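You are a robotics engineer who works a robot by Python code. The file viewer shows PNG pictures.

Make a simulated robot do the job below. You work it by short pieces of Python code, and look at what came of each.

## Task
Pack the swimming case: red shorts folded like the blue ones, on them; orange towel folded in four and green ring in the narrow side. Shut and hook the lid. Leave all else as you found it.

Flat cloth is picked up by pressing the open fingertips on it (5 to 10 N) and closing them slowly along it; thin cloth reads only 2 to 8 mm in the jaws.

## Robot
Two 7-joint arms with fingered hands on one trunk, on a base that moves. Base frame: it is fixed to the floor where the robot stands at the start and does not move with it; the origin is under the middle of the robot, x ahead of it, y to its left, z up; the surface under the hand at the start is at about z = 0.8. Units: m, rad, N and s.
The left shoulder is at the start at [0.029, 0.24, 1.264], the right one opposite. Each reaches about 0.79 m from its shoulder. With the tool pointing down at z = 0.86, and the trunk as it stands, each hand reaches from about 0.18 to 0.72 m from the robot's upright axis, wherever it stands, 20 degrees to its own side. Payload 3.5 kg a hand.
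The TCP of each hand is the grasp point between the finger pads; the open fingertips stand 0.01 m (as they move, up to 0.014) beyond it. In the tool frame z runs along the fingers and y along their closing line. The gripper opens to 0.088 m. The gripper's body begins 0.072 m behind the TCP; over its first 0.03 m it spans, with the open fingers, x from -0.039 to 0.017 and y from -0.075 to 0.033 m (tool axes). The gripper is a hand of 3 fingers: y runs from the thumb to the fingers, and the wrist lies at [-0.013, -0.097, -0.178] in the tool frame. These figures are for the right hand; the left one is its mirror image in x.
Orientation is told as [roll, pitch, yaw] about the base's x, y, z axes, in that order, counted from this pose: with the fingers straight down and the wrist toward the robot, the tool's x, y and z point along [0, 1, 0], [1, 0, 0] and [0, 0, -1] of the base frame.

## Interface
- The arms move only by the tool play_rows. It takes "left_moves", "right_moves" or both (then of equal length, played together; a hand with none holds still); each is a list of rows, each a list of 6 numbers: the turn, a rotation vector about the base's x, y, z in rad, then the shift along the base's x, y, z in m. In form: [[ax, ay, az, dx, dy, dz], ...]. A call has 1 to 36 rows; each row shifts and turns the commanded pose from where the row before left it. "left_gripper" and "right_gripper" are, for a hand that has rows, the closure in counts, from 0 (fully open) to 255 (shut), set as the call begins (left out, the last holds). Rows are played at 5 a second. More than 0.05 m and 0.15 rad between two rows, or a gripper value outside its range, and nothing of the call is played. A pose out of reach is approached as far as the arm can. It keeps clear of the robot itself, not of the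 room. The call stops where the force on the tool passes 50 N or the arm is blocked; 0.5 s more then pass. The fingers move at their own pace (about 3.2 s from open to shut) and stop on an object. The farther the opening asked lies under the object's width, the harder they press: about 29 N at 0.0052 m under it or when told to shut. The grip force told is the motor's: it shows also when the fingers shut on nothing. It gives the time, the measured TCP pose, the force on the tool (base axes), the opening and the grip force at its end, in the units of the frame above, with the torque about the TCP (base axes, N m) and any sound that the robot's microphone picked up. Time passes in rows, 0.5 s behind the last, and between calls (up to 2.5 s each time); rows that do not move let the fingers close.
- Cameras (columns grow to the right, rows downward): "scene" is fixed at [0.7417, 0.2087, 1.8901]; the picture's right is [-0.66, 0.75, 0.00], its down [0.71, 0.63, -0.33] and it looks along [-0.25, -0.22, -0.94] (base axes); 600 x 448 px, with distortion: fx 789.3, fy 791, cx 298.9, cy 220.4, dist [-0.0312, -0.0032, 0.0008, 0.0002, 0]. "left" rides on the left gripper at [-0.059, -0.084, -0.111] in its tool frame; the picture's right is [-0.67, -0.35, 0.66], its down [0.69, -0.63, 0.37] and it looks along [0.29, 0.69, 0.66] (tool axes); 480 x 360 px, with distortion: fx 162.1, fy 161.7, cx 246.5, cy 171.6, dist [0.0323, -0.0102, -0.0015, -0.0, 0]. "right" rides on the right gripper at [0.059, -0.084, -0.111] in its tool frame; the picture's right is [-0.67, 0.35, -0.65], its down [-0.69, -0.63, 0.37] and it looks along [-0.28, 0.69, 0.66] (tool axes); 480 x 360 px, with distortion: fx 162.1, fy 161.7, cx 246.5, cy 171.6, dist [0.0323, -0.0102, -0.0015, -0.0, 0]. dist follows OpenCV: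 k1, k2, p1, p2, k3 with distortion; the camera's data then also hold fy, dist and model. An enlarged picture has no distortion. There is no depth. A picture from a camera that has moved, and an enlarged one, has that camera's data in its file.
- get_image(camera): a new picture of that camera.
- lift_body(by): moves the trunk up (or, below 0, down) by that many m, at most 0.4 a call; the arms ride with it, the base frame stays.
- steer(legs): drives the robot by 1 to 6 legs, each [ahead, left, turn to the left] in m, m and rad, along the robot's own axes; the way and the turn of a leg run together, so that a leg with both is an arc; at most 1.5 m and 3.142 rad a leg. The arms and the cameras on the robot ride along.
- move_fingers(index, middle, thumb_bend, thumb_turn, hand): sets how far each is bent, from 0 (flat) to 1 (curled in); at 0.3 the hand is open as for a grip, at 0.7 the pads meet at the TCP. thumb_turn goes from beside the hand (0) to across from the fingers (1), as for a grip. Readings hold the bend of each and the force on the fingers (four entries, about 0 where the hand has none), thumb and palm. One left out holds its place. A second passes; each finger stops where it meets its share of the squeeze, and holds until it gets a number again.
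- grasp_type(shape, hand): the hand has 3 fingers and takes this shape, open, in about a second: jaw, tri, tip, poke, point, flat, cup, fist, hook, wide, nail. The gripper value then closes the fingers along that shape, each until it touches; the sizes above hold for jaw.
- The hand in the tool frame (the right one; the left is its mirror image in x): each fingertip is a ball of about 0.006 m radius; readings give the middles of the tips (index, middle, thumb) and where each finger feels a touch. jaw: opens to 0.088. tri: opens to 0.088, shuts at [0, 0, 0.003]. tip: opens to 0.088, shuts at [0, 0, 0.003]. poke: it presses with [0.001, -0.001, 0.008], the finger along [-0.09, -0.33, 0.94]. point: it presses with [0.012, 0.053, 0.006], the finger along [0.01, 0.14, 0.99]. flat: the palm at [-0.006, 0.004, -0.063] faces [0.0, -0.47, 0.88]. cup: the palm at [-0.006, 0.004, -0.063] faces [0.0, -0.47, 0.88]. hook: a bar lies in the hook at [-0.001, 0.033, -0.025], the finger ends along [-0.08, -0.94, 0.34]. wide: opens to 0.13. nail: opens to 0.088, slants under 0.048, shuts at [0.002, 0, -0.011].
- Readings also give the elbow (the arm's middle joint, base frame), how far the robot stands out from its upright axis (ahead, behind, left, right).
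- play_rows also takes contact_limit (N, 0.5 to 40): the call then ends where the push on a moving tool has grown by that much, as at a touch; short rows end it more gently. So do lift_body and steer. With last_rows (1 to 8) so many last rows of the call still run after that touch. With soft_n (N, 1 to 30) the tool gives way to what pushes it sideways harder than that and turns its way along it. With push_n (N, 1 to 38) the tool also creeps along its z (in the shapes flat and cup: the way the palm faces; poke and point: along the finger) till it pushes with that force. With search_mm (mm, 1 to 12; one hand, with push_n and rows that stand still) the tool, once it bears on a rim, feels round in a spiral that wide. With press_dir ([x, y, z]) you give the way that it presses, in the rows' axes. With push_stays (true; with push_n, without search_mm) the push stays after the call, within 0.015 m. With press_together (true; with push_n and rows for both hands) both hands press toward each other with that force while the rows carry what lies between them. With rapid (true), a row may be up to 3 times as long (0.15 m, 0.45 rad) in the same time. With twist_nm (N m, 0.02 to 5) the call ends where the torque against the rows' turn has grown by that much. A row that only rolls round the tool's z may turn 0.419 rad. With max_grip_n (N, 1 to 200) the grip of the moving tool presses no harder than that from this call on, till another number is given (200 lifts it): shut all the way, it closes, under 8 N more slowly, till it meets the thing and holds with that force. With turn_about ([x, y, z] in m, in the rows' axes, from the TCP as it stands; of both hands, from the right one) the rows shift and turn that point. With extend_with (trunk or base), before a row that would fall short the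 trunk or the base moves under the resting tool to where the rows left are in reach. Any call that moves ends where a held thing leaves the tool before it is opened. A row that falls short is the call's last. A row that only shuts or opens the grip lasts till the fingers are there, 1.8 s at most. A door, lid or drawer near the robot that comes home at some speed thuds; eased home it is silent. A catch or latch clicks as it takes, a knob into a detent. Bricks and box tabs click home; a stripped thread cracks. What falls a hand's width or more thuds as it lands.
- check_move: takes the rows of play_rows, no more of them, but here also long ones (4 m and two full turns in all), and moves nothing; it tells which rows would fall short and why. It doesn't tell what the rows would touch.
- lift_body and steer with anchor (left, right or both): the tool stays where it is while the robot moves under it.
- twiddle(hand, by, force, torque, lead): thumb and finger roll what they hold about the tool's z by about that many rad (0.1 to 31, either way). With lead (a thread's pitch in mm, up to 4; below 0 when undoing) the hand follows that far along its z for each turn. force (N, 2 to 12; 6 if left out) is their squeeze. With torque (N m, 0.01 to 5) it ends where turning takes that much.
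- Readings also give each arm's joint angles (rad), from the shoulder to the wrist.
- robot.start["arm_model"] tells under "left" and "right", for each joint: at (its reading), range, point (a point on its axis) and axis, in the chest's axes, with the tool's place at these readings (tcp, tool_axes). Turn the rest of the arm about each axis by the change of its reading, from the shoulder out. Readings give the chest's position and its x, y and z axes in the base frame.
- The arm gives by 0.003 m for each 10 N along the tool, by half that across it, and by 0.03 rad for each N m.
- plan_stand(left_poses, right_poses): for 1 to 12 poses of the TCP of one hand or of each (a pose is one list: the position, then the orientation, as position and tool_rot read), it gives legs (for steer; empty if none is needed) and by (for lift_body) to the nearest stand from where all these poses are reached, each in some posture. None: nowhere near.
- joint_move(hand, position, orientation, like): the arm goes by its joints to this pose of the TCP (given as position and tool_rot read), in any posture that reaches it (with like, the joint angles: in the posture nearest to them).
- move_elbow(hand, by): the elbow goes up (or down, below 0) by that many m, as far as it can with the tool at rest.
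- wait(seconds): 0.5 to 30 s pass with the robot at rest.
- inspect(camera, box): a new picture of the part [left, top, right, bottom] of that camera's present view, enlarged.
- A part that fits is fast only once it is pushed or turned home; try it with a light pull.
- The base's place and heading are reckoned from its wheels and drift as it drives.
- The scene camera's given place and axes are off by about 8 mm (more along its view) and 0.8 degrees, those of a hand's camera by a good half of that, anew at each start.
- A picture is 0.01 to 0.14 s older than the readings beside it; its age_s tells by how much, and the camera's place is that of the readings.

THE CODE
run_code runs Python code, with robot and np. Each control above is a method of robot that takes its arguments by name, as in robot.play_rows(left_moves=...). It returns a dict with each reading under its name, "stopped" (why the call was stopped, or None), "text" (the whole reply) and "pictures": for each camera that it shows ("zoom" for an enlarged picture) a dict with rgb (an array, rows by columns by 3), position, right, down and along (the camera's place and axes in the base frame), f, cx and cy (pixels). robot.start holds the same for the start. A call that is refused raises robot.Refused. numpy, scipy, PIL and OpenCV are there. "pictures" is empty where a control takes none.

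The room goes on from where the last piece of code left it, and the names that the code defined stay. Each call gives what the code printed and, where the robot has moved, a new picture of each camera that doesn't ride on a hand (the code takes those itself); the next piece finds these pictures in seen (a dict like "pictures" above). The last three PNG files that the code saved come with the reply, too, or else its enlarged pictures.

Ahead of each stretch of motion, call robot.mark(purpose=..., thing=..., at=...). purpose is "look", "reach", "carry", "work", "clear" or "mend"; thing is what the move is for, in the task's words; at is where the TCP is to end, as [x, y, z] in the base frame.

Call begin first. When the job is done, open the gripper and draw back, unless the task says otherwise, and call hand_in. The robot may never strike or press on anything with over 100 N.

Request:
begin()

```text
The code runs in /workdir/runs/start0.
t: 0.0
left_position: [0.4709, 0.2355, 1.0039]
left_tool_rot: [-0.002, -0.002, 0.003]
left_contact_force: [0.0, 0.0, 0.0]
left_moment: [0.0, 0.0, 0.0]
left_width: 0.0877
left_grasp_force: 0.1
left_shape: jaw
left_bend: [0.3, 0.3, 0.3, 0.97]
left_finger forces: [0.0, 0.0, 0.1, 0.0, 0.0, 0.1]
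left_fingertips: [[-0.0049, 0.049, 0.0023], [0.0094, 0.0504, 0.0025], [0.0002, -0.0502, 0.0012]]
left_joint angles: [0.387, 0.155, 0.052, 2.059, 0.873, -2.178, 0.885]
left_elbow: [0.158, 0.278, 0.993]
right_position: [0.4461, -0.1376, 1.0012]
right_tool_rot: [-0.002, 0.002, 0.0]
right_contact_force: [0.0, 0.0, 0.0]
right_moment: [0.0, 0.0, 0.0]
right_width: 0.0877
right_grasp_force: 0.1
right_shape: jaw
right_bend: [0.3, 0.3, 0.3, 0.97]
right_finger forces: [0.0, 0.1, 0.0, 0.0, 0.0, 0.0]
right_fingertips: [[0.0052, 0.0489, 0.0019], [-0.0086, 0.0504, 0.0025], [-0.0003, -0.0502, 0.0014]]
right_joint angles: [0.356, -0.11, -0.129, 2.103, 0.588, -2.224, 0.927]
right_elbow: [0.141, -0.195, 0.987]
trunk travel left (down, up): [-0.338, 0.116]
robot x, y, heading: [0.0005, 0.0014, 0.002]
stands out: [0.54, 0.23, 0.33, 0.3]
chest position: [-0.0164, 0.0005, 1.2633]
chest axes: [[0.9992, 0.0, -0.0393], [0.0, 1.0, -0.0004], [0.0393, 0.0004, 0.9992]]
at 0 s; pictures: scene
```

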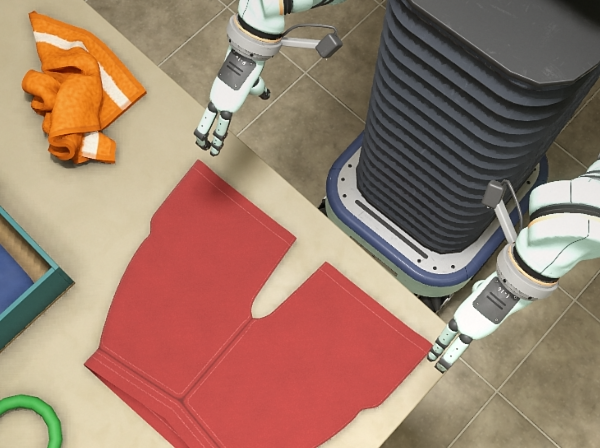

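```python
from PIL import Image
import cv2, os
print(robot.start.keys())
def save(p,name,scale=1):
    im=Image.fromarray(np.asarray(p['rgb']).astype(np.uint8))
    if scale!=1: im=im.resize((int(im.width*scale),int(im.height*scale)),Image.LANCZOS)
    im.save(name)
P={}
for c in ['scene','left','right']:
    r=robot.get_image(camera=c)
    p=r['pictures'][c]; P[c]=p
    print(c,{k:v for k,v in p.items() if k!='rgb'})
    save(p,c+'.png',2)
print(robot.start['arm_model'])
```

```text
dict_keys(['stopped', 'text', 't', 'left_position', 'left_tool_rot', 'left_contact_force', 'left_moment', 'left_width', 'left_grasp_force', 'left_shape', 'left_bend', 'left_finger forces', 'left_fingertips', 'left_joint angles', 'left_elbow', 'right_position', 'right_tool_rot', 'right_contact_force', 'right_moment', 'right_width', 'right_grasp_force', 'right_shape', 'right_bend', 'right_finger forces', 'right_fingertips', 'right_joint angles', 'right_elbow', 'trunk travel left (down, up)', 'robot x, y, heading', 'stands out', 'chest position', 'chest axes', 'pictures', 'arm_model'])
scene {'position': array([0.7417, 0.2087, 1.8901]), 'right': array([-0.6636,  0.7481,  0.    ]), 'down': array([ 0.7062,  0.6264, -0.3298]), 'along': array([-0.2468, -0.2189, -0.944 ]), 'f': 789.3, 'cx': 298.9, 'cy': 220.4, 'fy': 791.0, 'dist': array([-0.0312, -0.0032,  0.0008,  0.0002,  0.    ]), 'model': 'radial', 'age_s': 0.049}
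left {'position': array([0.3864, 0.1759, 1.1153]), 'right': array([-0.3441, -0.6728, -0.6549]), 'down': array([-0.6312,  0.6822, -0.3692]), 'along': array([ 0.6951,  0.2863, -0.6594]), 'f': 162.1, 'cx': 246.5, 'cy': 171.6, 'fy': 161.7, 'dist': array([ 0.0323, -0.0102, -0.0015, -0.    ,  0.    ]), 'model': 'radial', 'age_s': 0.03}
right {'position': array([ 0.3622, -0.08  ,  1.1124]), 'right': array([ 0.3495, -0.6686,  0.6563]), 'down': array([-0.6295, -0.6865, -0.3641]), 'along': array([ 0.694 , -0.2859, -0.6608]), 'f': 162.1, 'cx': 246.5, 'cy': 171.6, 'fy': 161.7, 'dist': array([ 0.0323, -0.0102, -0.0015, -0.    ,  0.    ]), 'model': 'radial', 'age_s': 0.021}
{'left': {'at': [0.38799, 0.15516, 0.05201, 2.05914, 0.87336, -2.17887, 0.88506], 'range': [[-1.15192, 2.96706], [-0.40143, 2.56563], [-2.56563, 2.56563], [0.03491, 2.51327], [-2.86234, 2.86234], [-2.86234, 2.86234], [-3.00197, 3.00197]], 'point': [[0.0377, 0.1725, 0.0012], [0.0452, 0.2395, 0.0027], [0.0792, 0.2515, -0.0802], [0.1852, 0.2778, -0.2628], [0.266, 0.2698, -0.2118], [0.3908, 0.2472, -0.0644], [0.4257, 0.2473, -0.1069]], 'axis': [[0.0006, -0.9552, -0.2959], [0.925, -0.1119, 0.3631], [-0.3761, -0.1332, 0.917], [-0.0061, -0.9892, -0.1462], [-0.6418, 0.116, -0.7581], [-0.8334, -0.5513, -0.0387], [-0.635, -0.0014, 0.7725]], 'slides': [False, False, False, False, False, False, False], 'tcp': [0.4952, 0.2347, -0.238], 'tool_axes': [[-0.0035, 1.0, -0.001], [0.9991, 0.0035, 0.0423], [0.0423, -0.0009, -0.9991]]}, 'right': {'at': [0.35657, -0.11048, -0.12881, 2.10295, 0.58887, -2.22303, 0.92642], 'range': [[-1.15192, 2.96706], [-0.40143, 2.56563], [-2.56563, 2.56563], [0.03491, 2.51327], [-2.86234, 2.86234], [-2.86234, 2.86234], [-3.00197, 3.00197]], 'point': [[0.0377, -0.1735, 0.0011], [0.0446, -0.2405, 0.0022],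 [0.0737, -0.229, -0.0825], [0.1678, -0.1955, -0.2704], [0.246, -0.1769, -0.218], [0.3669, -0.1511, -0.068], [0.4016, -0.1511, -0.1106]], 'axis': [[-0.0005, -0.9555, 0.2951], [-0.9365, -0.103, -0.3352], [0.3217, 0.1276, -0.9382], [0.2585, -0.9651, -0.0427], [0.6216, 0.1324, 0.772], [0.8527, -0.5199, 0.0504], [0.6324, 0.0, -0.7747]], 'slides': [False, False, False, False, False, False, False], 'tcp': [0.4706, -0.1384, -0.2419], 'tool_axes': [[-0.0003, 1.0, -0.0002], [0.9993, 0.0003, 0.0388], [0.0388, -0.0002, -0.9992]]}}
at 0 s; pictures: scene.png, left.png, right.png
```

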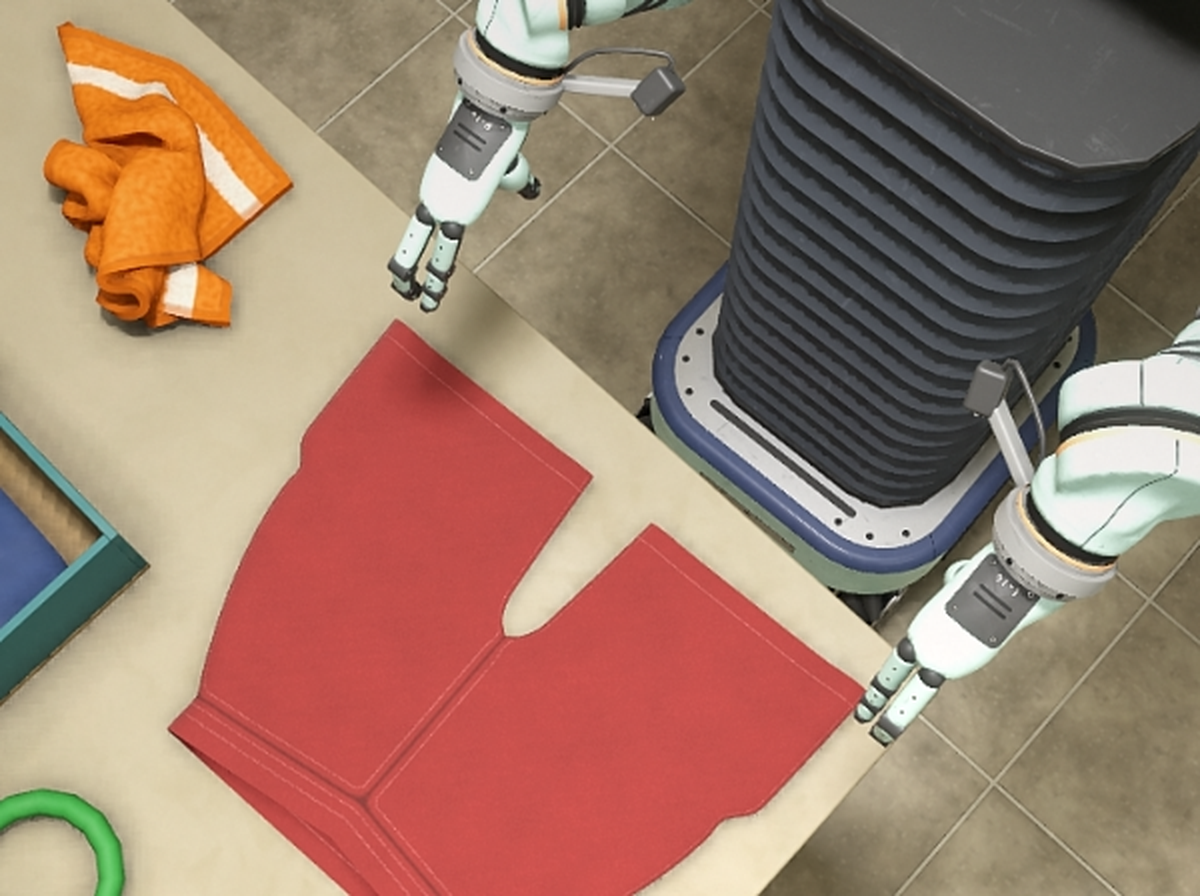

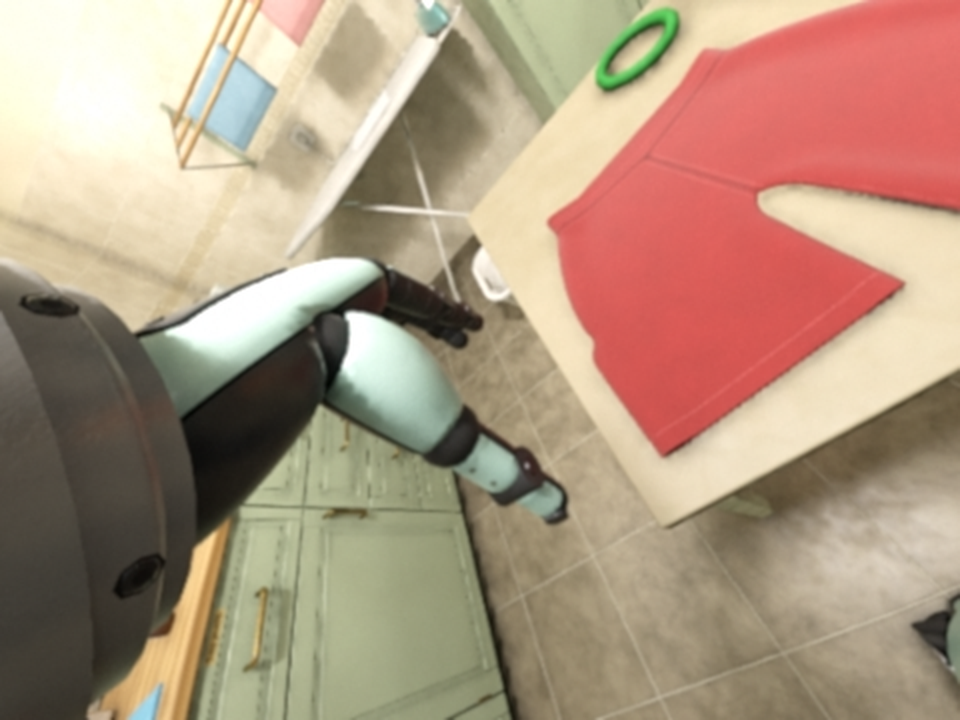

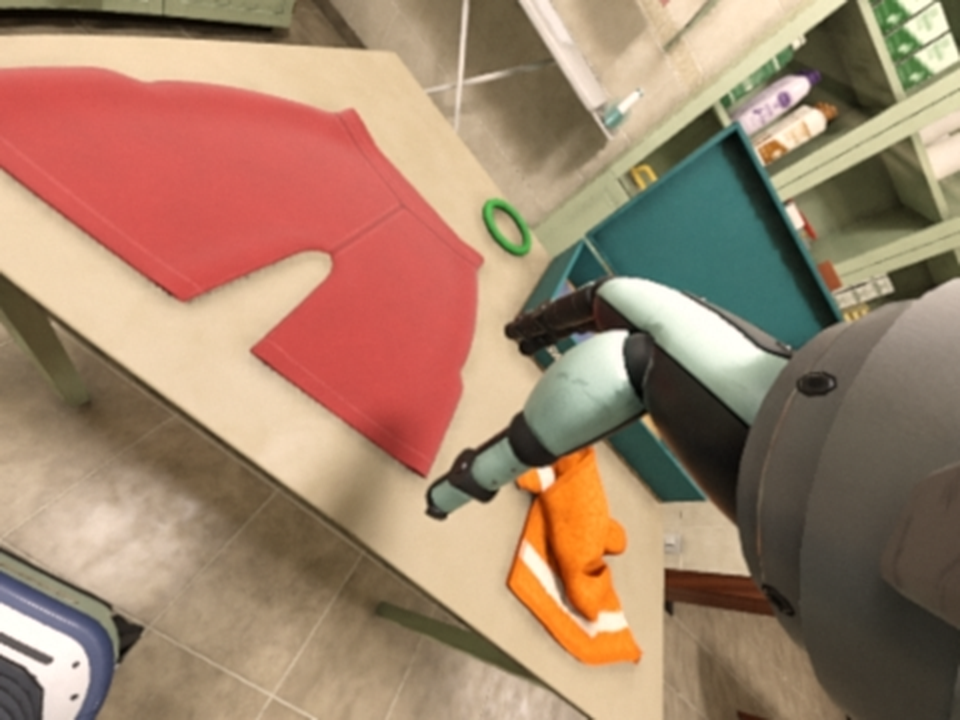

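```python
from scipy.spatial.transform import Rotation as Rot
def K(p):
    return np.array([[p['f'],0,p['cx']],[0,p.get('fy',p['f']),p['cy']],[0,0,1.]])
def D(p):
    return np.array(p['dist'],float) if p.get('dist') is not None else np.zeros(5)
def Rc(p):
    R=np.array([p['right'],p['down'],p['along']],float)
    U,S,Vt=np.linalg.svd(R); return U@Vt
def ray(p,u,v):
    q=cv2.undistortPointsIter(np.array([[[u,v]]],float),K(p),D(p),None,None,(cv2.TERM_CRITERIA_COUNT|cv2.TERM_CRITERIA_EPS,100,1e-10))[0,0]
    d=Rc(p).T@np.array([q[0],q[1],1.]); return d/np.linalg.norm(d)
def bp(p,u,v,z=0.8):
    d=ray(p,u,v); o=np.array(p['position'],float); return o+d*(z-o[2])/d[2]
def proj(p,X):
    X=np.atleast_2d(np.array(X,float)); c=(X-np.array(p['position']))@Rc(p).T
    z=np.where(c[:,2]>1e-3,c[:,2],np.nan)
    x=c[:,0]/z;y=c[:,1]/z;k1,k2,p1,p2,k3=D(p);r2=x*x+y*y
    f=1+k1*r2+k2*r2*r2+k3*r2**3
    xd=x*f+2*p1*x*y+p2*(r2+2*x*x); yd=y*f+p1*(r2+2*y*y)+2*p2*x*y
    bad=r2>5.0
    out=np.stack([p['f']*xd+p['cx'],p.get('fy',p['f'])*yd+p['cy']],1); out[bad]=np.nan
    return out
def tri(*obs):
    A=np.zeros((3,3));b=np.zeros(3);L=[]
    for p,u,v in obs:
        d=ray(p,u,v);o=np.array(p['position'],float);M=np.eye(3)-np.outer(d,d);A+=M;b+=M@o;L.append((o,M))
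    X=np.linalg.solve(A,b); return X,[round(float(np.linalg.norm(M@(X-o))),4) for o,M in L]
def ortho(p,name=None,xr=(0.25,1.15),yr=(-0.85,0.45),z=0.8,res=0.001,grid=0.1):
    # picture: up = +x, left = +y
    H=int((xr[1]-xr[0])/res);W=int((yr[1]-yr[0])/res)
    xs=xr[1]-np.arange(H)*res; ys=yr[1]-np.arange(W)*res
    X,Y=np.meshgrid(xs,ys,indexing='ij')
    uv=proj(p,np.stack([X.ravel(),Y.ravel(),np.full(X.size,z)],1)); uv=np.nan_to_num(uv,nan=-100).astype(np.float32)
    im=cv2.remap(np.asarray(p['rgb']).astype(np.uint8),uv[:,0].reshape(H,W),uv[:,1].reshape(H,W),cv2.INTER_CUBIC)
    im=np.ascontiguousarray(im)
    if grid:
        ov=im.copy()
        for x in np.arange(np.ceil(xr[0]/grid)*grid,xr[1],grid):
            r=int(round((xr[1]-x)/res)); cv2.line(ov,(0,r),(W,r),(0,255,255),1)
        for y in np.arange(np.ceil(yr[0]/grid)*grid,yr[1],grid):
            c=int(round((yr[1]-y)/res)); cv2.line(ov,(c,0),(c,H),(0,255,255),1)
        im=cv2.addWeighted(ov,0.4,im,0.6,0)
        for x in np.arange(np.ceil(xr[0]/grid)*grid,xr[1],grid):
            r=int(round((xr[1]-x)/res)); cv2.putText(im,'%.2f'%x,(2,r-2),0,0.45,(255,255,255),1)
        for y in np.arange(np.ceil(yr[0]/grid)*grid,yr[1],grid):
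            c=int(round((yr[1]-y)/res)); cv2.putText(im,'%.2f'%y,(c+2,12),0,0.45,(255,255,255),1)
    if name: Image.fromarray(im).save(name)
    return im
for c in P: ortho(P[c],'o_'+c+'.png')
```

```text
at 0 s; pictures: o_scene.png, o_left.png, o_right.png
```

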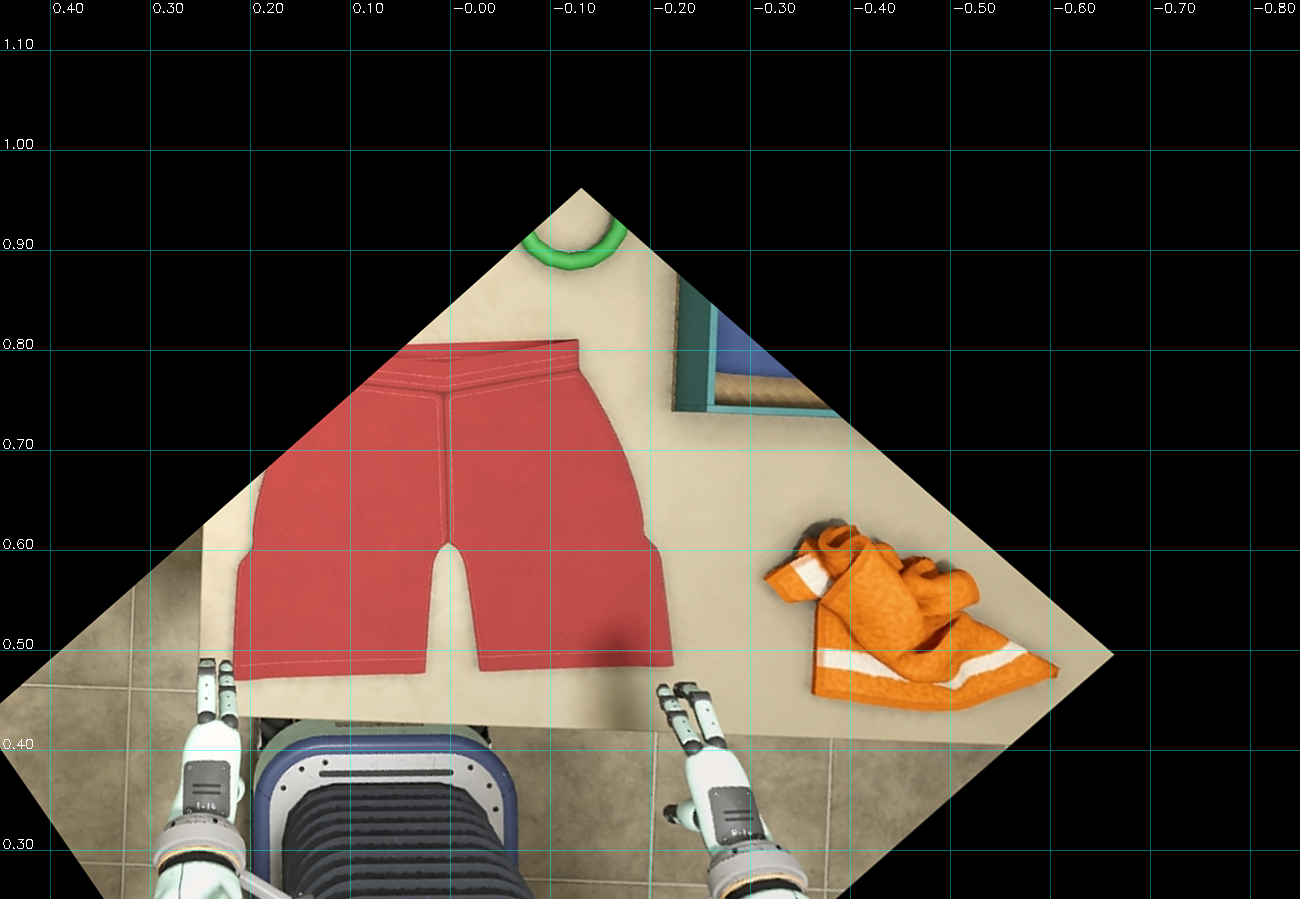

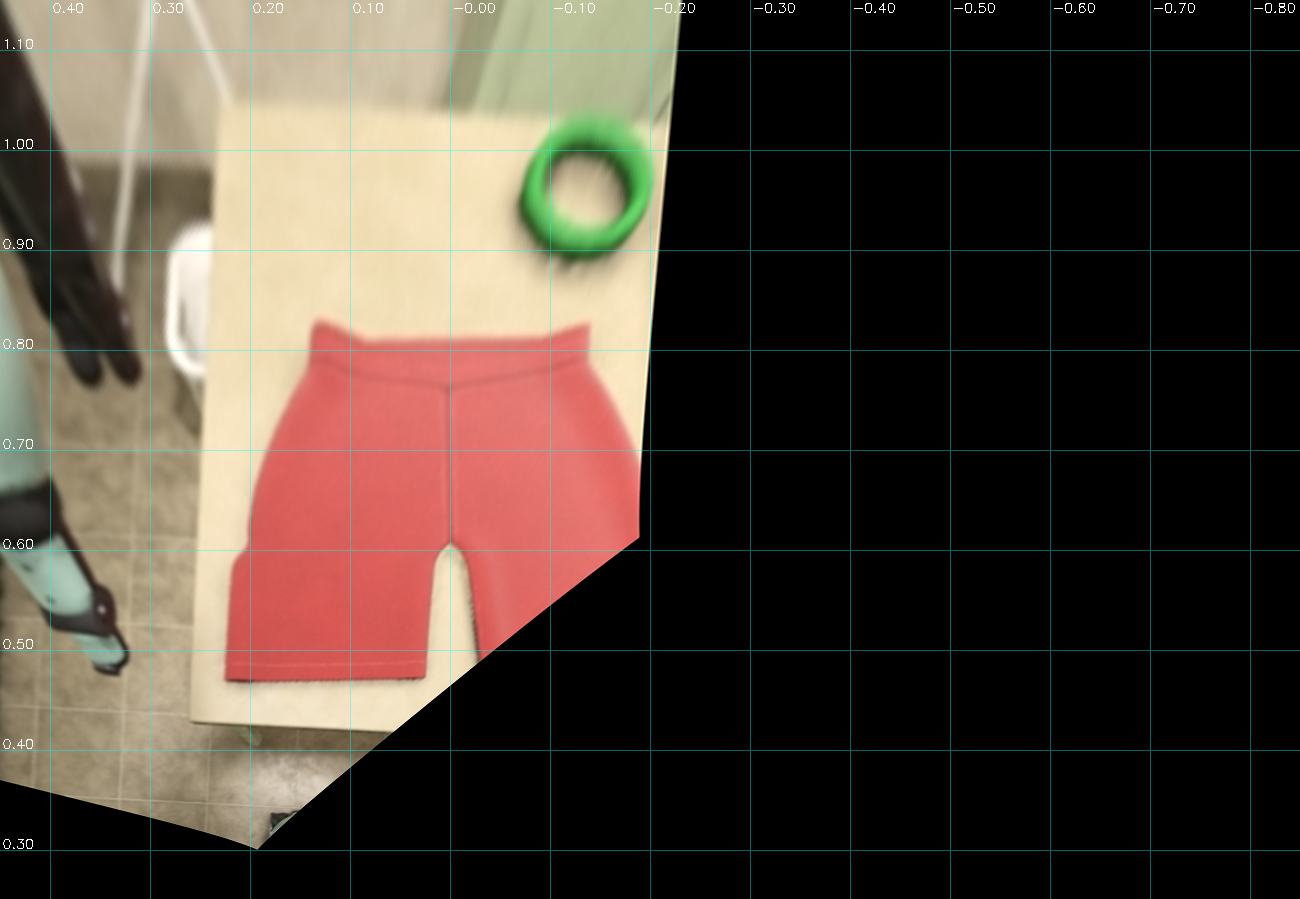

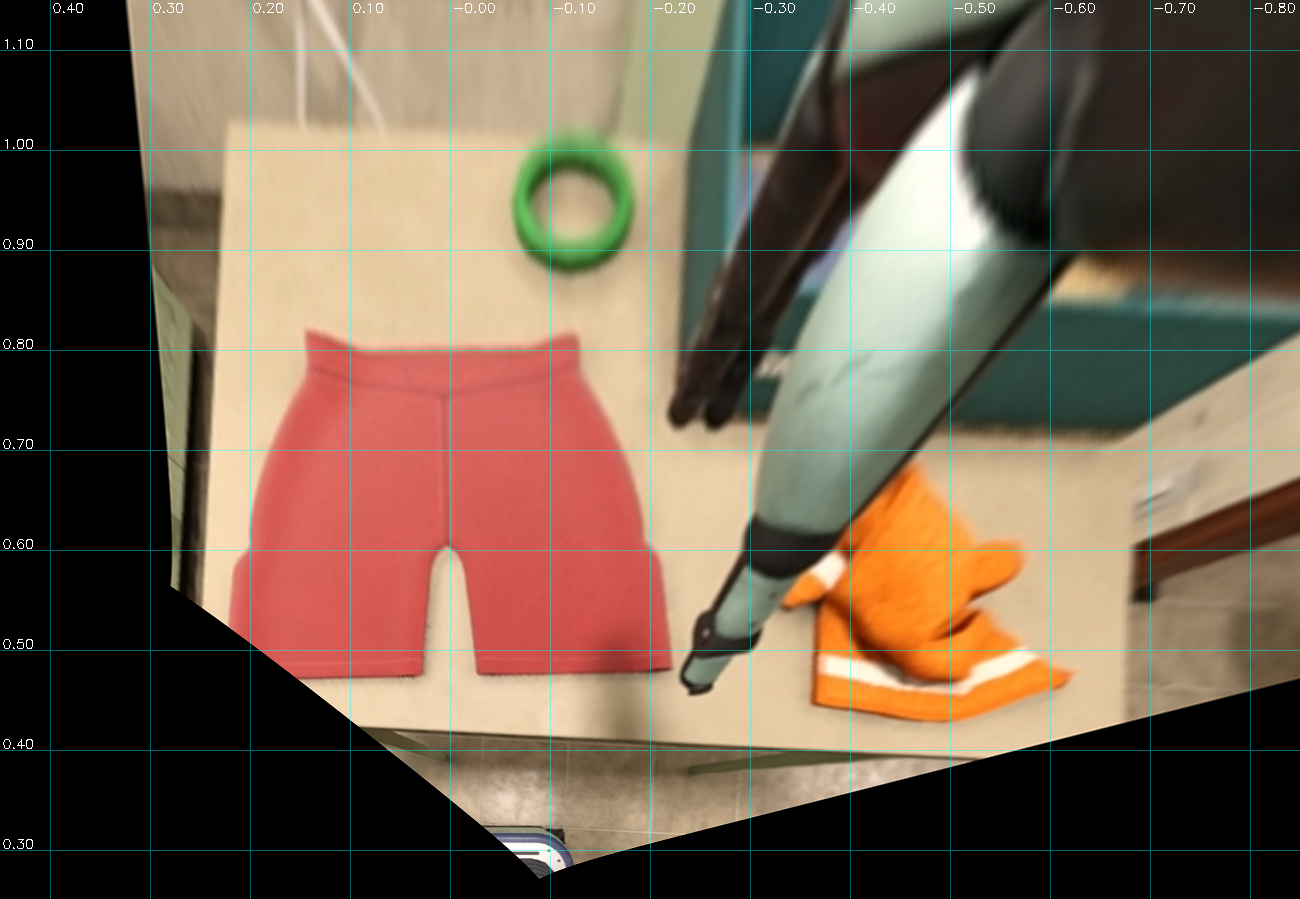

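```python
Z={}
def zoom(c,box,name,scale=1):
    r=robot.inspect(camera=c,box=box); p=r['pictures']['zoom']; save(p,name,scale); return p
Z['towel']=zoom('scene',[0,0,180,180],'z1.png',1.5)
Z['case']=zoom('scene',[0,190,130,370],'z2.png',1.5)
Z['caseR']=zoom('right',[240,50,440,270],'z3.png',1.5)
print({k:v for k,v in Z['towel'].items() if k!='rgb'},Z['towel']['rgb'].shape)
```

```text
{'position': array([0.7417, 0.2087, 1.8901]), 'right': array([-0.6636,  0.7481,  0.    ]), 'down': array([ 0.7062,  0.6264, -0.3298]), 'along': array([-0.2468, -0.2189, -0.944 ]), 'f': 1943.5, 'cx': 762.2, 'cy': 546.0, 'age_s': 0.049} (447, 600, 3)
at 0 s; pictures: z1.png, z2.png, z3.png
```

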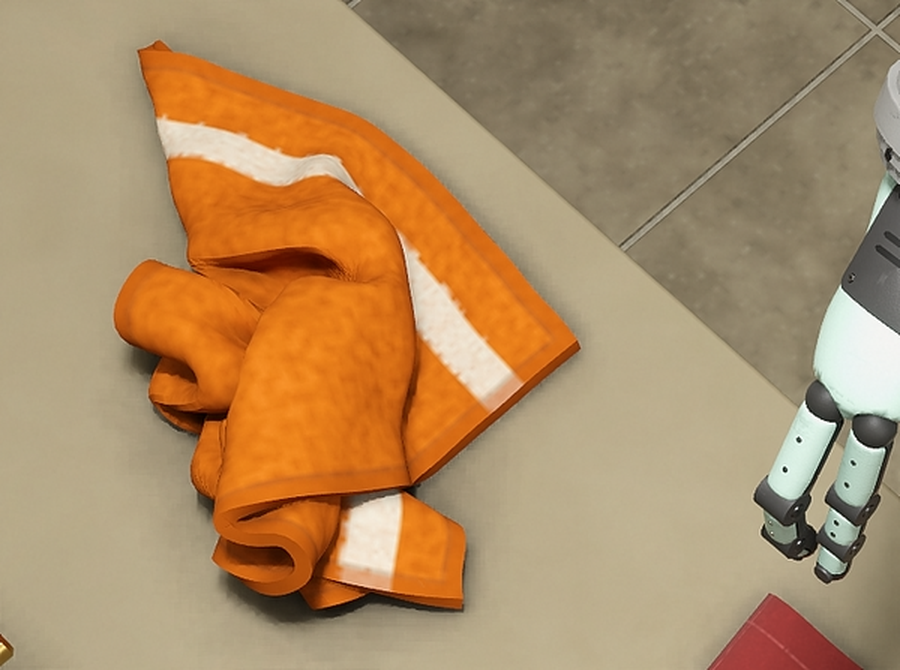

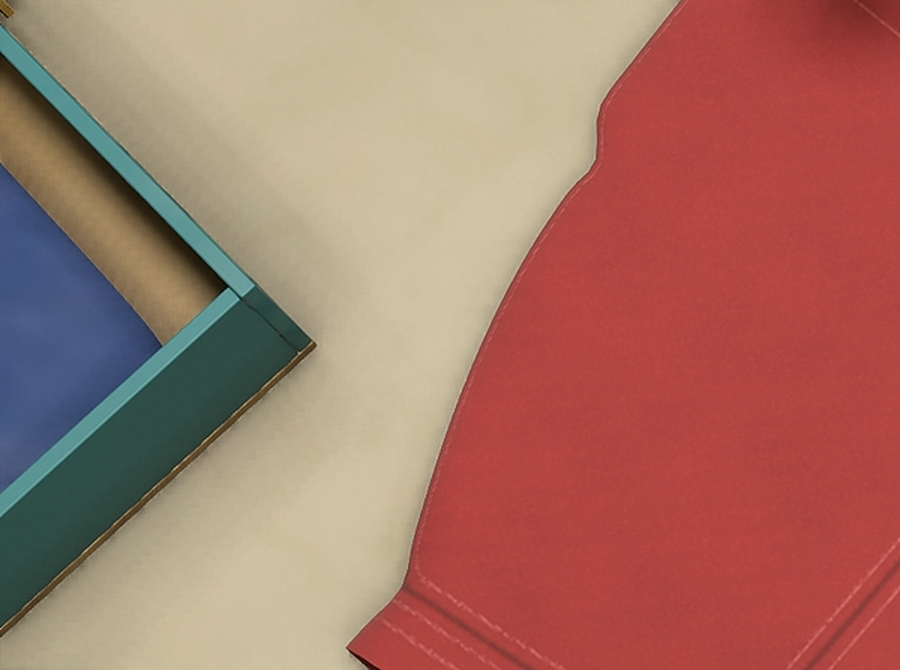

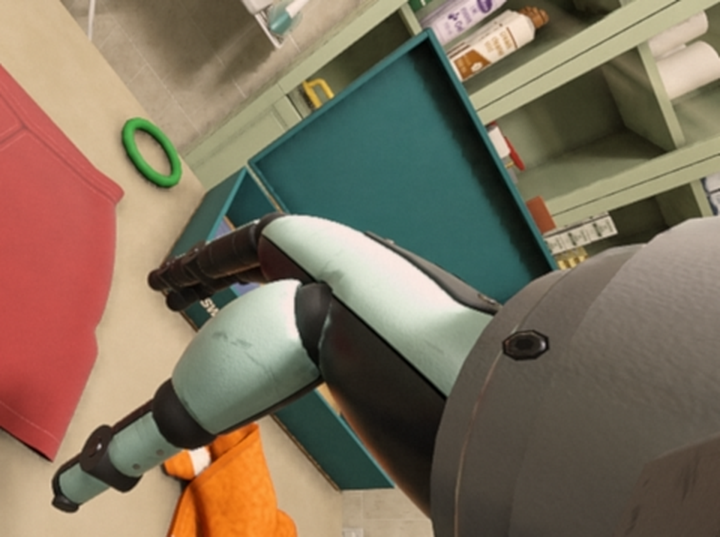

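```python
S=P['scene']
for nm,uv in [('base front mid',(772/2,535/2)),('base left corner',(940/2,560/2)),('base right',(652/2,380/2)),('bellow bottom L',(905/2,505/2)),('bellow bottom R',(715/2,370/2)),('chest top corner',(1080/2,165/2))]:
    print(nm,[np.round(bp(S,*uv,z=z),3).tolist() for z in (0.1,0.2,0.3,0.8,1.0)])
print('leg left foot',bp(P['left'],768/2,510/2,0), bp(P['right'],78/2,400/2,0))
print('leg right foot',bp(P['right'],383/2,610/2,0))
Z['b']=zoom('right',[0,130,240,360],'z1.png',1.5)
Z['l']=zoom('left',[280,180,480,360],'z2.png',1.5)
Z['s']=zoom('scene',[280,0,600,330],'z3.png',1.5)
for L,R in [([[0.78,0.12,0.81,0,0,0],[0.5,0.2,0.81,0,0,0]],[[0.5,-0.2,0.81,0,0,0]]),]:
    print(robot.plan_stand(left_poses=L,right_poses=R)['text'])
print(robot.plan_stand(right_poses=[[0.95,-0.12,0.81,0,0,0]])['text'])
print(robot.plan_stand(right_poses=[[0.86,-0.58,0.82,0,0,0]])['text'])
print(robot.check_move(right_moves=[[0,0,0,0.15,-0.3,0.1]])['text'])
```

```text
base front mid [[0.225, 0.025, 0.1], [0.254, 0.035, 0.2], [0.283, 0.045, 0.3], [0.427, 0.097, 0.8], [0.485, 0.117, 1.0]]
base left corner [[0.118, 0.192, 0.1], [0.153, 0.193, 0.2], [0.188, 0.194, 0.3], [0.362, 0.198, 0.8], [0.432, 0.2, 1.0]]
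base right [[0.171, -0.209, 0.1], [0.203, -0.186, 0.2], [0.235, -0.162, 0.3], [0.394, -0.046, 0.8], [0.458, 0.001, 1.0]]
bellow bottom L [[0.092, 0.119, 0.1], [0.128, 0.124, 0.2], [0.165, 0.129, 0.3], [0.346, 0.154, 0.8], [0.419, 0.164, 1.0]]
bellow bottom R [[0.11, -0.16, 0.1], [0.146, -0.139, 0.2], [0.181, -0.119, 0.3], [0.357, -0.016, 0.8], [0.428, 0.025, 1.0]]
chest top corner [[-0.418, 0.008, 0.1], [-0.353, 0.02, 0.2], [-0.288, 0.031, 0.3], [0.036, 0.087, 0.8], [0.165, 0.109, 1.0]]
leg left foot [0.45765874 0.23415469 0.        ] [0.46899065 0.22976905 0.        ]
leg right foot [ 0.42433968 -0.66716136  0.        ]
legs: [[0.075, -0.15, 0.0]]
by: -0.3
legs: [[0.225, 0.075, 0.0], [0.0, 0.0, 0.262]]
by: -0.2
legs: [[0.3, -0.075, 0.0]]
by: -0.2
every row is in reach
right fingertips at the last pose, as now bent (base frame): [[0.644, -0.433, 1.101], [0.645, -0.447, 1.1], [0.545, -0.438, 1.102]]
at 0 s; pictures: scene, z1.png, z2.png, z3.png
```

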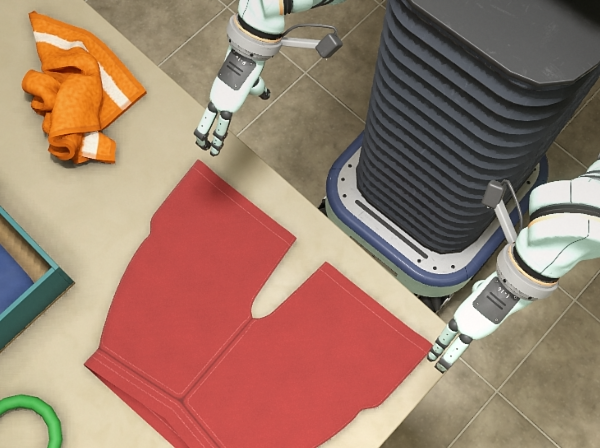

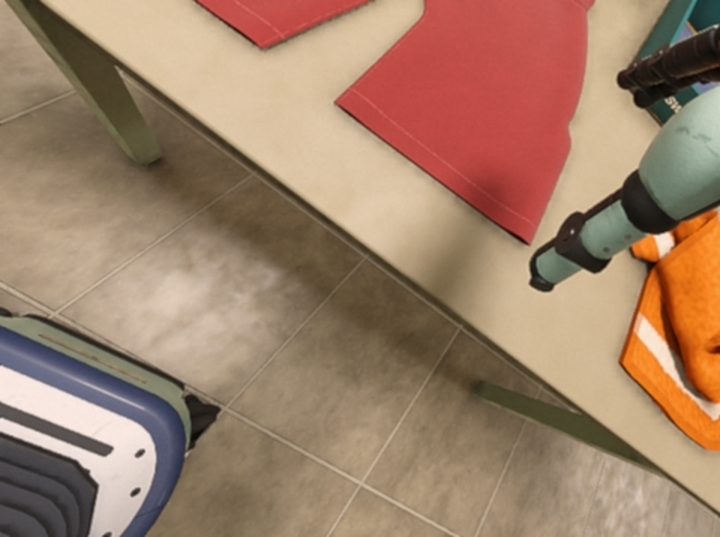

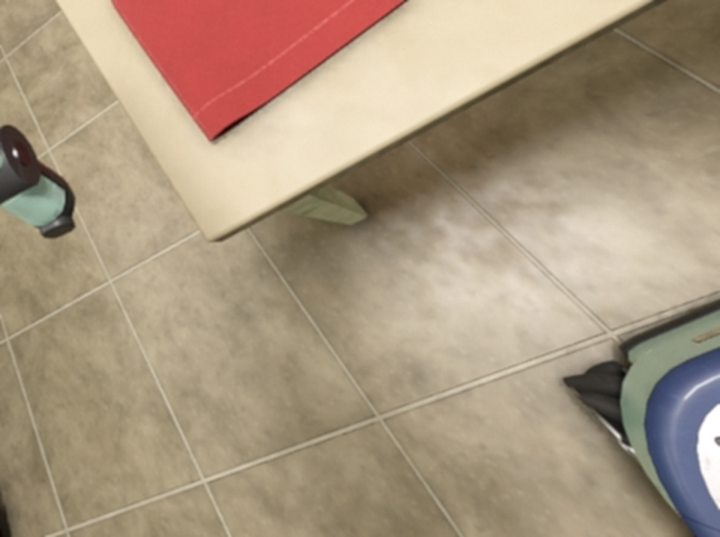

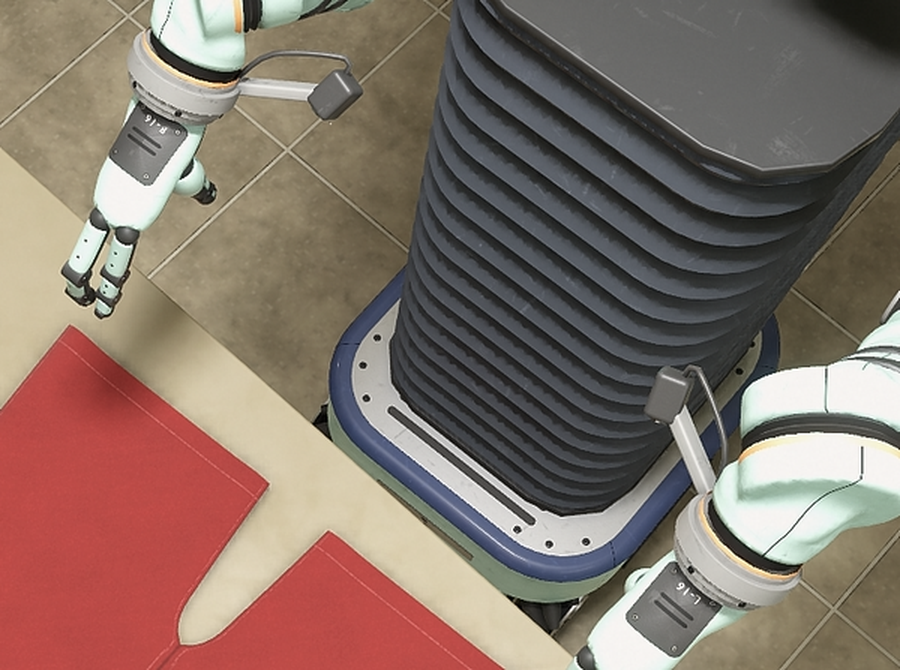

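```python
R0=np.array([[0,1,0],[1,0,0],[0,0,-1.]]).T
def RT(rpy): return Rot.from_euler('xyz',rpy).as_matrix()@R0
def RPY(R): return Rot.from_matrix(R@R0.T).as_euler('xyz')
ST=dict(robot.start)
CMD={h:[np.array(ST[h+'_position'],float),RT(ST[h+'_tool_rot'])] for h in ('left','right')}
CAMT={}
for h in ('left','right'):
    p=P[h];R=RT(ST[h+'_tool_rot'])
    CAMT[h]=(R.T@(p['position']-np.array(ST[h+'_position'])),Rc(p)@R)
def vcam(h,pos,rpy):
    R=RT(rpy);o,A=CAMT[h];A=A@R.T
    q=dict(P[h]);q['position']=np.array(pos)+R@o;q['right'],q['down'],q['along']=A;return q
def sketch(h,pos,rpy,polys,name):
    q=vcam(h,pos,rpy);im=np.ascontiguousarray(P[h]['rgb'].copy()//2)
    for pl in polys:
        pl=np.array(pl,float);pts=np.concatenate([np.linspace(pl[i],pl[(i+1)%len(pl)],20) for i in range(len(pl))])
        for u,v in proj(q,pts):
            if np.isfinite(u) and abs(u)<2000 and abs(v)<2000: cv2.circle(im,(int(u),int(v)),1,(255,255,0),-1)
    if name: Image.fromarray(im).save(name)
    return im
case=[[(0.735,-0.225,z),(0.715,-0.67,z),(0.97,-0.68,z),(0.99,-0.235,z)] for z in (0.8,0.88)]
tw=[[(0.45,-0.33,0.8),(0.45,-0.6,0.8),(0.62,-0.6,0.8),(0.62,-0.33,0.8)]]
cands=[((0.6,-0.5,1.1),(0,0,-0.4)),((0.62,-0.5,1.12),(0,-0.2,-0.6)),((0.62,-0.45,1.15),(0,0,-0.8)),((0.65,-0.5,1.1),(0,-0.3,-0.7))]
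ims=[]
for pos,rpy in cands:
    ims.append(sketch('right',pos,rpy,case+tw,None))
    rv=Rot.from_matrix(RT(rpy)@CMD['right'][1].T).as_rotvec()
    print(robot.check_move(right_moves=[list(rv)+list(np.array(pos)-CMD['right'][0])])['text'])
Image.fromarray(np.vstack([np.hstack(ims[:2]),np.hstack(ims[2:])])).save('a.png')
# room layout on the floor
ortho(P['left'],'b.png',xr=(-0.5,2.5),yr=(-0.5,2.0),z=0.0,res=0.003,grid=0.5)
```

```text
every row is in reach
right fingertips at the last pose, as now bent (base frame): [[0.646, -0.515, 1.1], [0.642, -0.528, 1.098], [0.553, -0.481, 1.1]]
every row is in reach
right fingertips at the last pose, as now bent (base frame): [[0.662, -0.524, 1.129], [0.655, -0.536, 1.128], [0.579, -0.473, 1.111]]
every row is in reach
right fingertips at the last pose, as now bent (base frame): [[0.657, -0.482, 1.15], [0.647, -0.493, 1.148], [0.584, -0.415, 1.15]]
every row is in reach
right fingertips at the last pose, as now bent (base frame): [[0.688, -0.527, 1.114], [0.68, -0.539, 1.113], [0.613, -0.47, 1.086]]
at 0 s; pictures: scene, a.png, b.png
```

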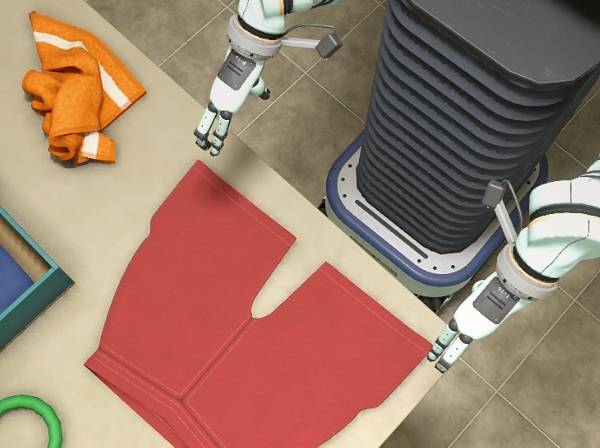

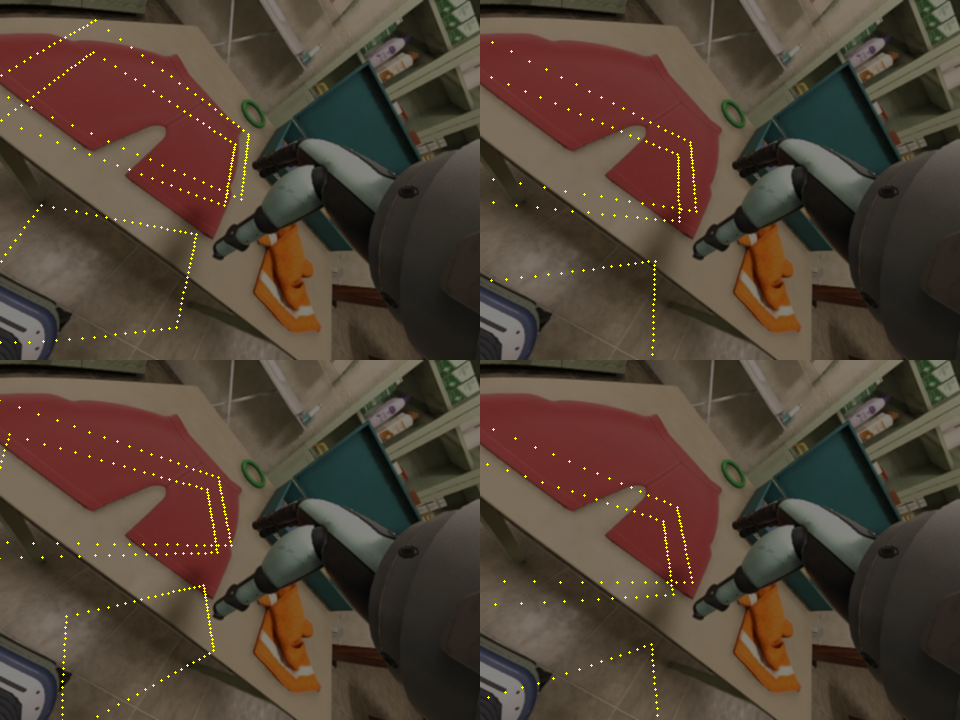

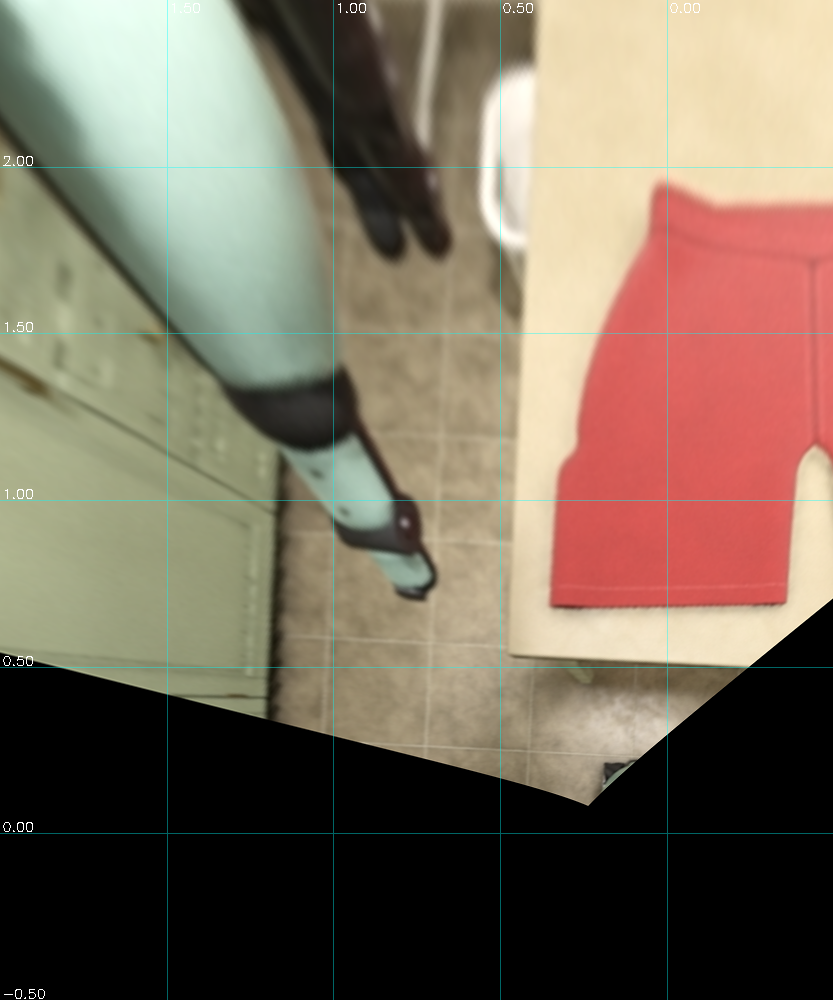

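```python
from scipy.spatial.transform import Slerp
from scipy.interpolate import CubicSpline, PchipInterpolator
def upd(r):
    global ST
    ST=r; return r
def show(r,hs=('left','right')):
    print('t',r.get('t'),'stopped',r.get('stopped'))
    for h in hs:
        if h+'_position' in r: print(h,'pos',r[h+'_position'],'rot',r[h+'_tool_rot'],'F',r[h+'_contact_force'],'w',r[h+'_width'],'g',r[h+'_grasp_force'],'ff',r.get(h+'_finger forces'))
    for k in r:
        if k not in robot.start and k not in('pictures',): print(k,r[k])
def sync(h=None):
    for k in ([h] if h else ['left','right']):
        CMD[k]=[np.array(ST[k+'_position'],float),RT(ST[k+'_tool_rot'])]
def mkpath(p0,Ra,wps,n=None,v=0.04,w=0.12,ease=True):
    # wps: list of (pos, rpy or matrix or None); smooth path through them
    ps=[np.array(p0,float)];Rs=[Ra]
    for pos,o in wps:
        ps.append(np.array(pos,float)); Rs.append(Rs[-1] if o is None else (np.array(o) if np.ndim(o)==2 else RT(o)))
    seg=[max(np.linalg.norm(ps[i+1]-ps[i])/v,Rot.from_matrix(Rs[i+1]@Rs[i].T).magnitude()/w,1e-3) for i in range(len(ps)-1)]
    s=np.concatenate([[0],np.cumsum(seg)])
    f=PchipInterpolator(s,np.array(ps)) if len(ps)>2 else (lambda t: ps[0]+np.outer(t/s[-1],ps[1]-ps[0]))
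    sl=Slerp(s,Rot.from_matrix(np.array(Rs)))
    m=n or max(1,int(np.ceil(s[-1]*(1.15 if ease else 1))))
    while True:
        t=np.arange(m+1)/m
        if ease and m>3:
            tt=(np.arange(m)+0.5)/m; vel=np.clip(np.minimum(tt,1-tt)/0.15,0.3,1); t=np.concatenate([[0],np.cumsum(vel)]);t/=t[-1]
        tt=np.clip(t*s[-1],0,s[-1]);pp=f(tt);rr=sl(tt)
        rows=[list((rr[i+1]*rr[i].inv()).as_rotvec())+list(pp[i+1]-pp[i]) for i in range(m)]
        a=np.array(rows)
        if n or (np.linalg.norm(a[:,:3],axis=1).max()<0.148 and np.linalg.norm(a[:,3:],axis=1).max()<0.049): break
        m+=1
    return [[float(x) for x in r] for r in rows],ps[-1],Rs[-1]
def rowsfor(left=None,right=None,n=None,v=0.04,w=0.12,ease=True):
    W={h:x for h,x in (('left',left),('right',right)) if x}
    m=n or max(len(mkpath(*CMD[h],W[h],None,v,w,ease)[0]) for h in W)
    return {h:mkpath(*CMD[h],W[h],m,v,w,ease) for h in W}
def go(left=None,right=None,n=None,v=0.04,w=0.12,ease=True,hold=0,check=False,quiet=False,**kw):
    o=rowsfor(left,right,n,v,w,ease)
    a={h+'_moves':o[h][0]+[[0.]*6]*hold for h in o}
    if check:
        t=robot.check_move(**a)['text']; print(t); return t
    r=upd(robot.play_rows(**a,**kw))
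    for h in o:
        if r['stopped'] or 'push_n' in kw or 'soft_n' in kw or np.linalg.norm(np.array(r[h+'_position'])-o[h][1])>0.006: sync(h)
        else: CMD[h]=[o[h][1],o[h][2]]
    if not quiet: show(r,o.keys())
    return r
def pic(c,name=None,scale=2):
    p=robot.get_image(camera=c)['pictures'][c]
    if name: save(p,name,scale)
    return p
robot.mark(purpose='look',thing='blue shorts in the case',at=[0.63,-0.47,1.11])
r=go(right=[((0.63,-0.47,1.11),(0,0,-0.4))])
print(r['text'])
A1=pic('right','a.png')
ortho(A1,'b.png',xr=(0.35,1.1),yr=(-0.8,-0.05),z=0.81,res=0.0008)
```

```text
t 3.5 stopped None
right pos [0.6288, -0.4707, 1.1117] rot [0.005, 0.002, -0.396] F [0.6, 0.1, 0.2] w 0.0878 g 0.0 ff [0.0, 0.0, 0.0, 0.0, 0.0, 0.1]
right joints allow a turn about the tool's z of [1.047, -0.873]
t: 3.5
left_position: [0.4709, 0.2343, 1.004]
left_tool_rot: [-0.002, 0.0, 0.003]
left_contact_force: [2.2, 1.8, 2.8]
left_moment: [-0.19, 0.44, -0.01]
left_width: 0.0877
left_grasp_force: 0.0
left_shape: jaw
left_bend: [0.3, 0.3, 0.3, 0.97]
left_finger forces: [0.0, 0.0, 0.1, 0.0, 0.0, 0.0]
left_fingertips: [[-0.0049, 0.049, 0.0023], [0.0094, 0.0504, 0.0025], [0.0002, -0.0502, 0.0012]]
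left_joint angles: [0.386, 0.154, 0.052, 2.061, 0.874, -2.18, 0.887]
left_elbow: [0.158, 0.278, 0.993]
right_position: [0.6288, -0.4707, 1.1117]
right_tool_rot: [0.005, 0.002, -0.396]
right_contact_force: [0.6, 0.1, 0.2]
right_moment: [-0.15, 0.26, -0.13]
right_width: 0.0878
right_grasp_force: 0.0
right_shape: jaw
right_bend: [0.3, 0.3, 0.3, 0.97]
right_finger forces: [0.0, 0.0, 0.0, 0.0, 0.0, 0.1]
right_fingertips: [[0.0052, 0.0489, 0.0019], [-0.0086, 0.0504, 0.0025], [-0.0003, -0.0502, 0.0014]]
right_joint angles: [0.967, 0.663, 0.18, 1.063, 0.843, -1.791, 0.737]
right_elbow: [0.281, -0.385, 1.166]
right joints allow a turn about the tool's z of: [1.047, -0.873]
trunk travel left (down, up): [-0.338, 0.116]
robot x, y, heading: [0.0005, 0.0014, 0.002]
stands out: [0.69, 0.23, 0.33, 0.51]
chest position: [-0.0155, -0.0008, 1.2636]
chest axes: [[0.9992, 0.0, -0.0399], [0.0, 1.0, 0.0007], [0.0399, -0.0007, 0.9992]]
at 4 s; pictures: scene, a.png, b.png
```

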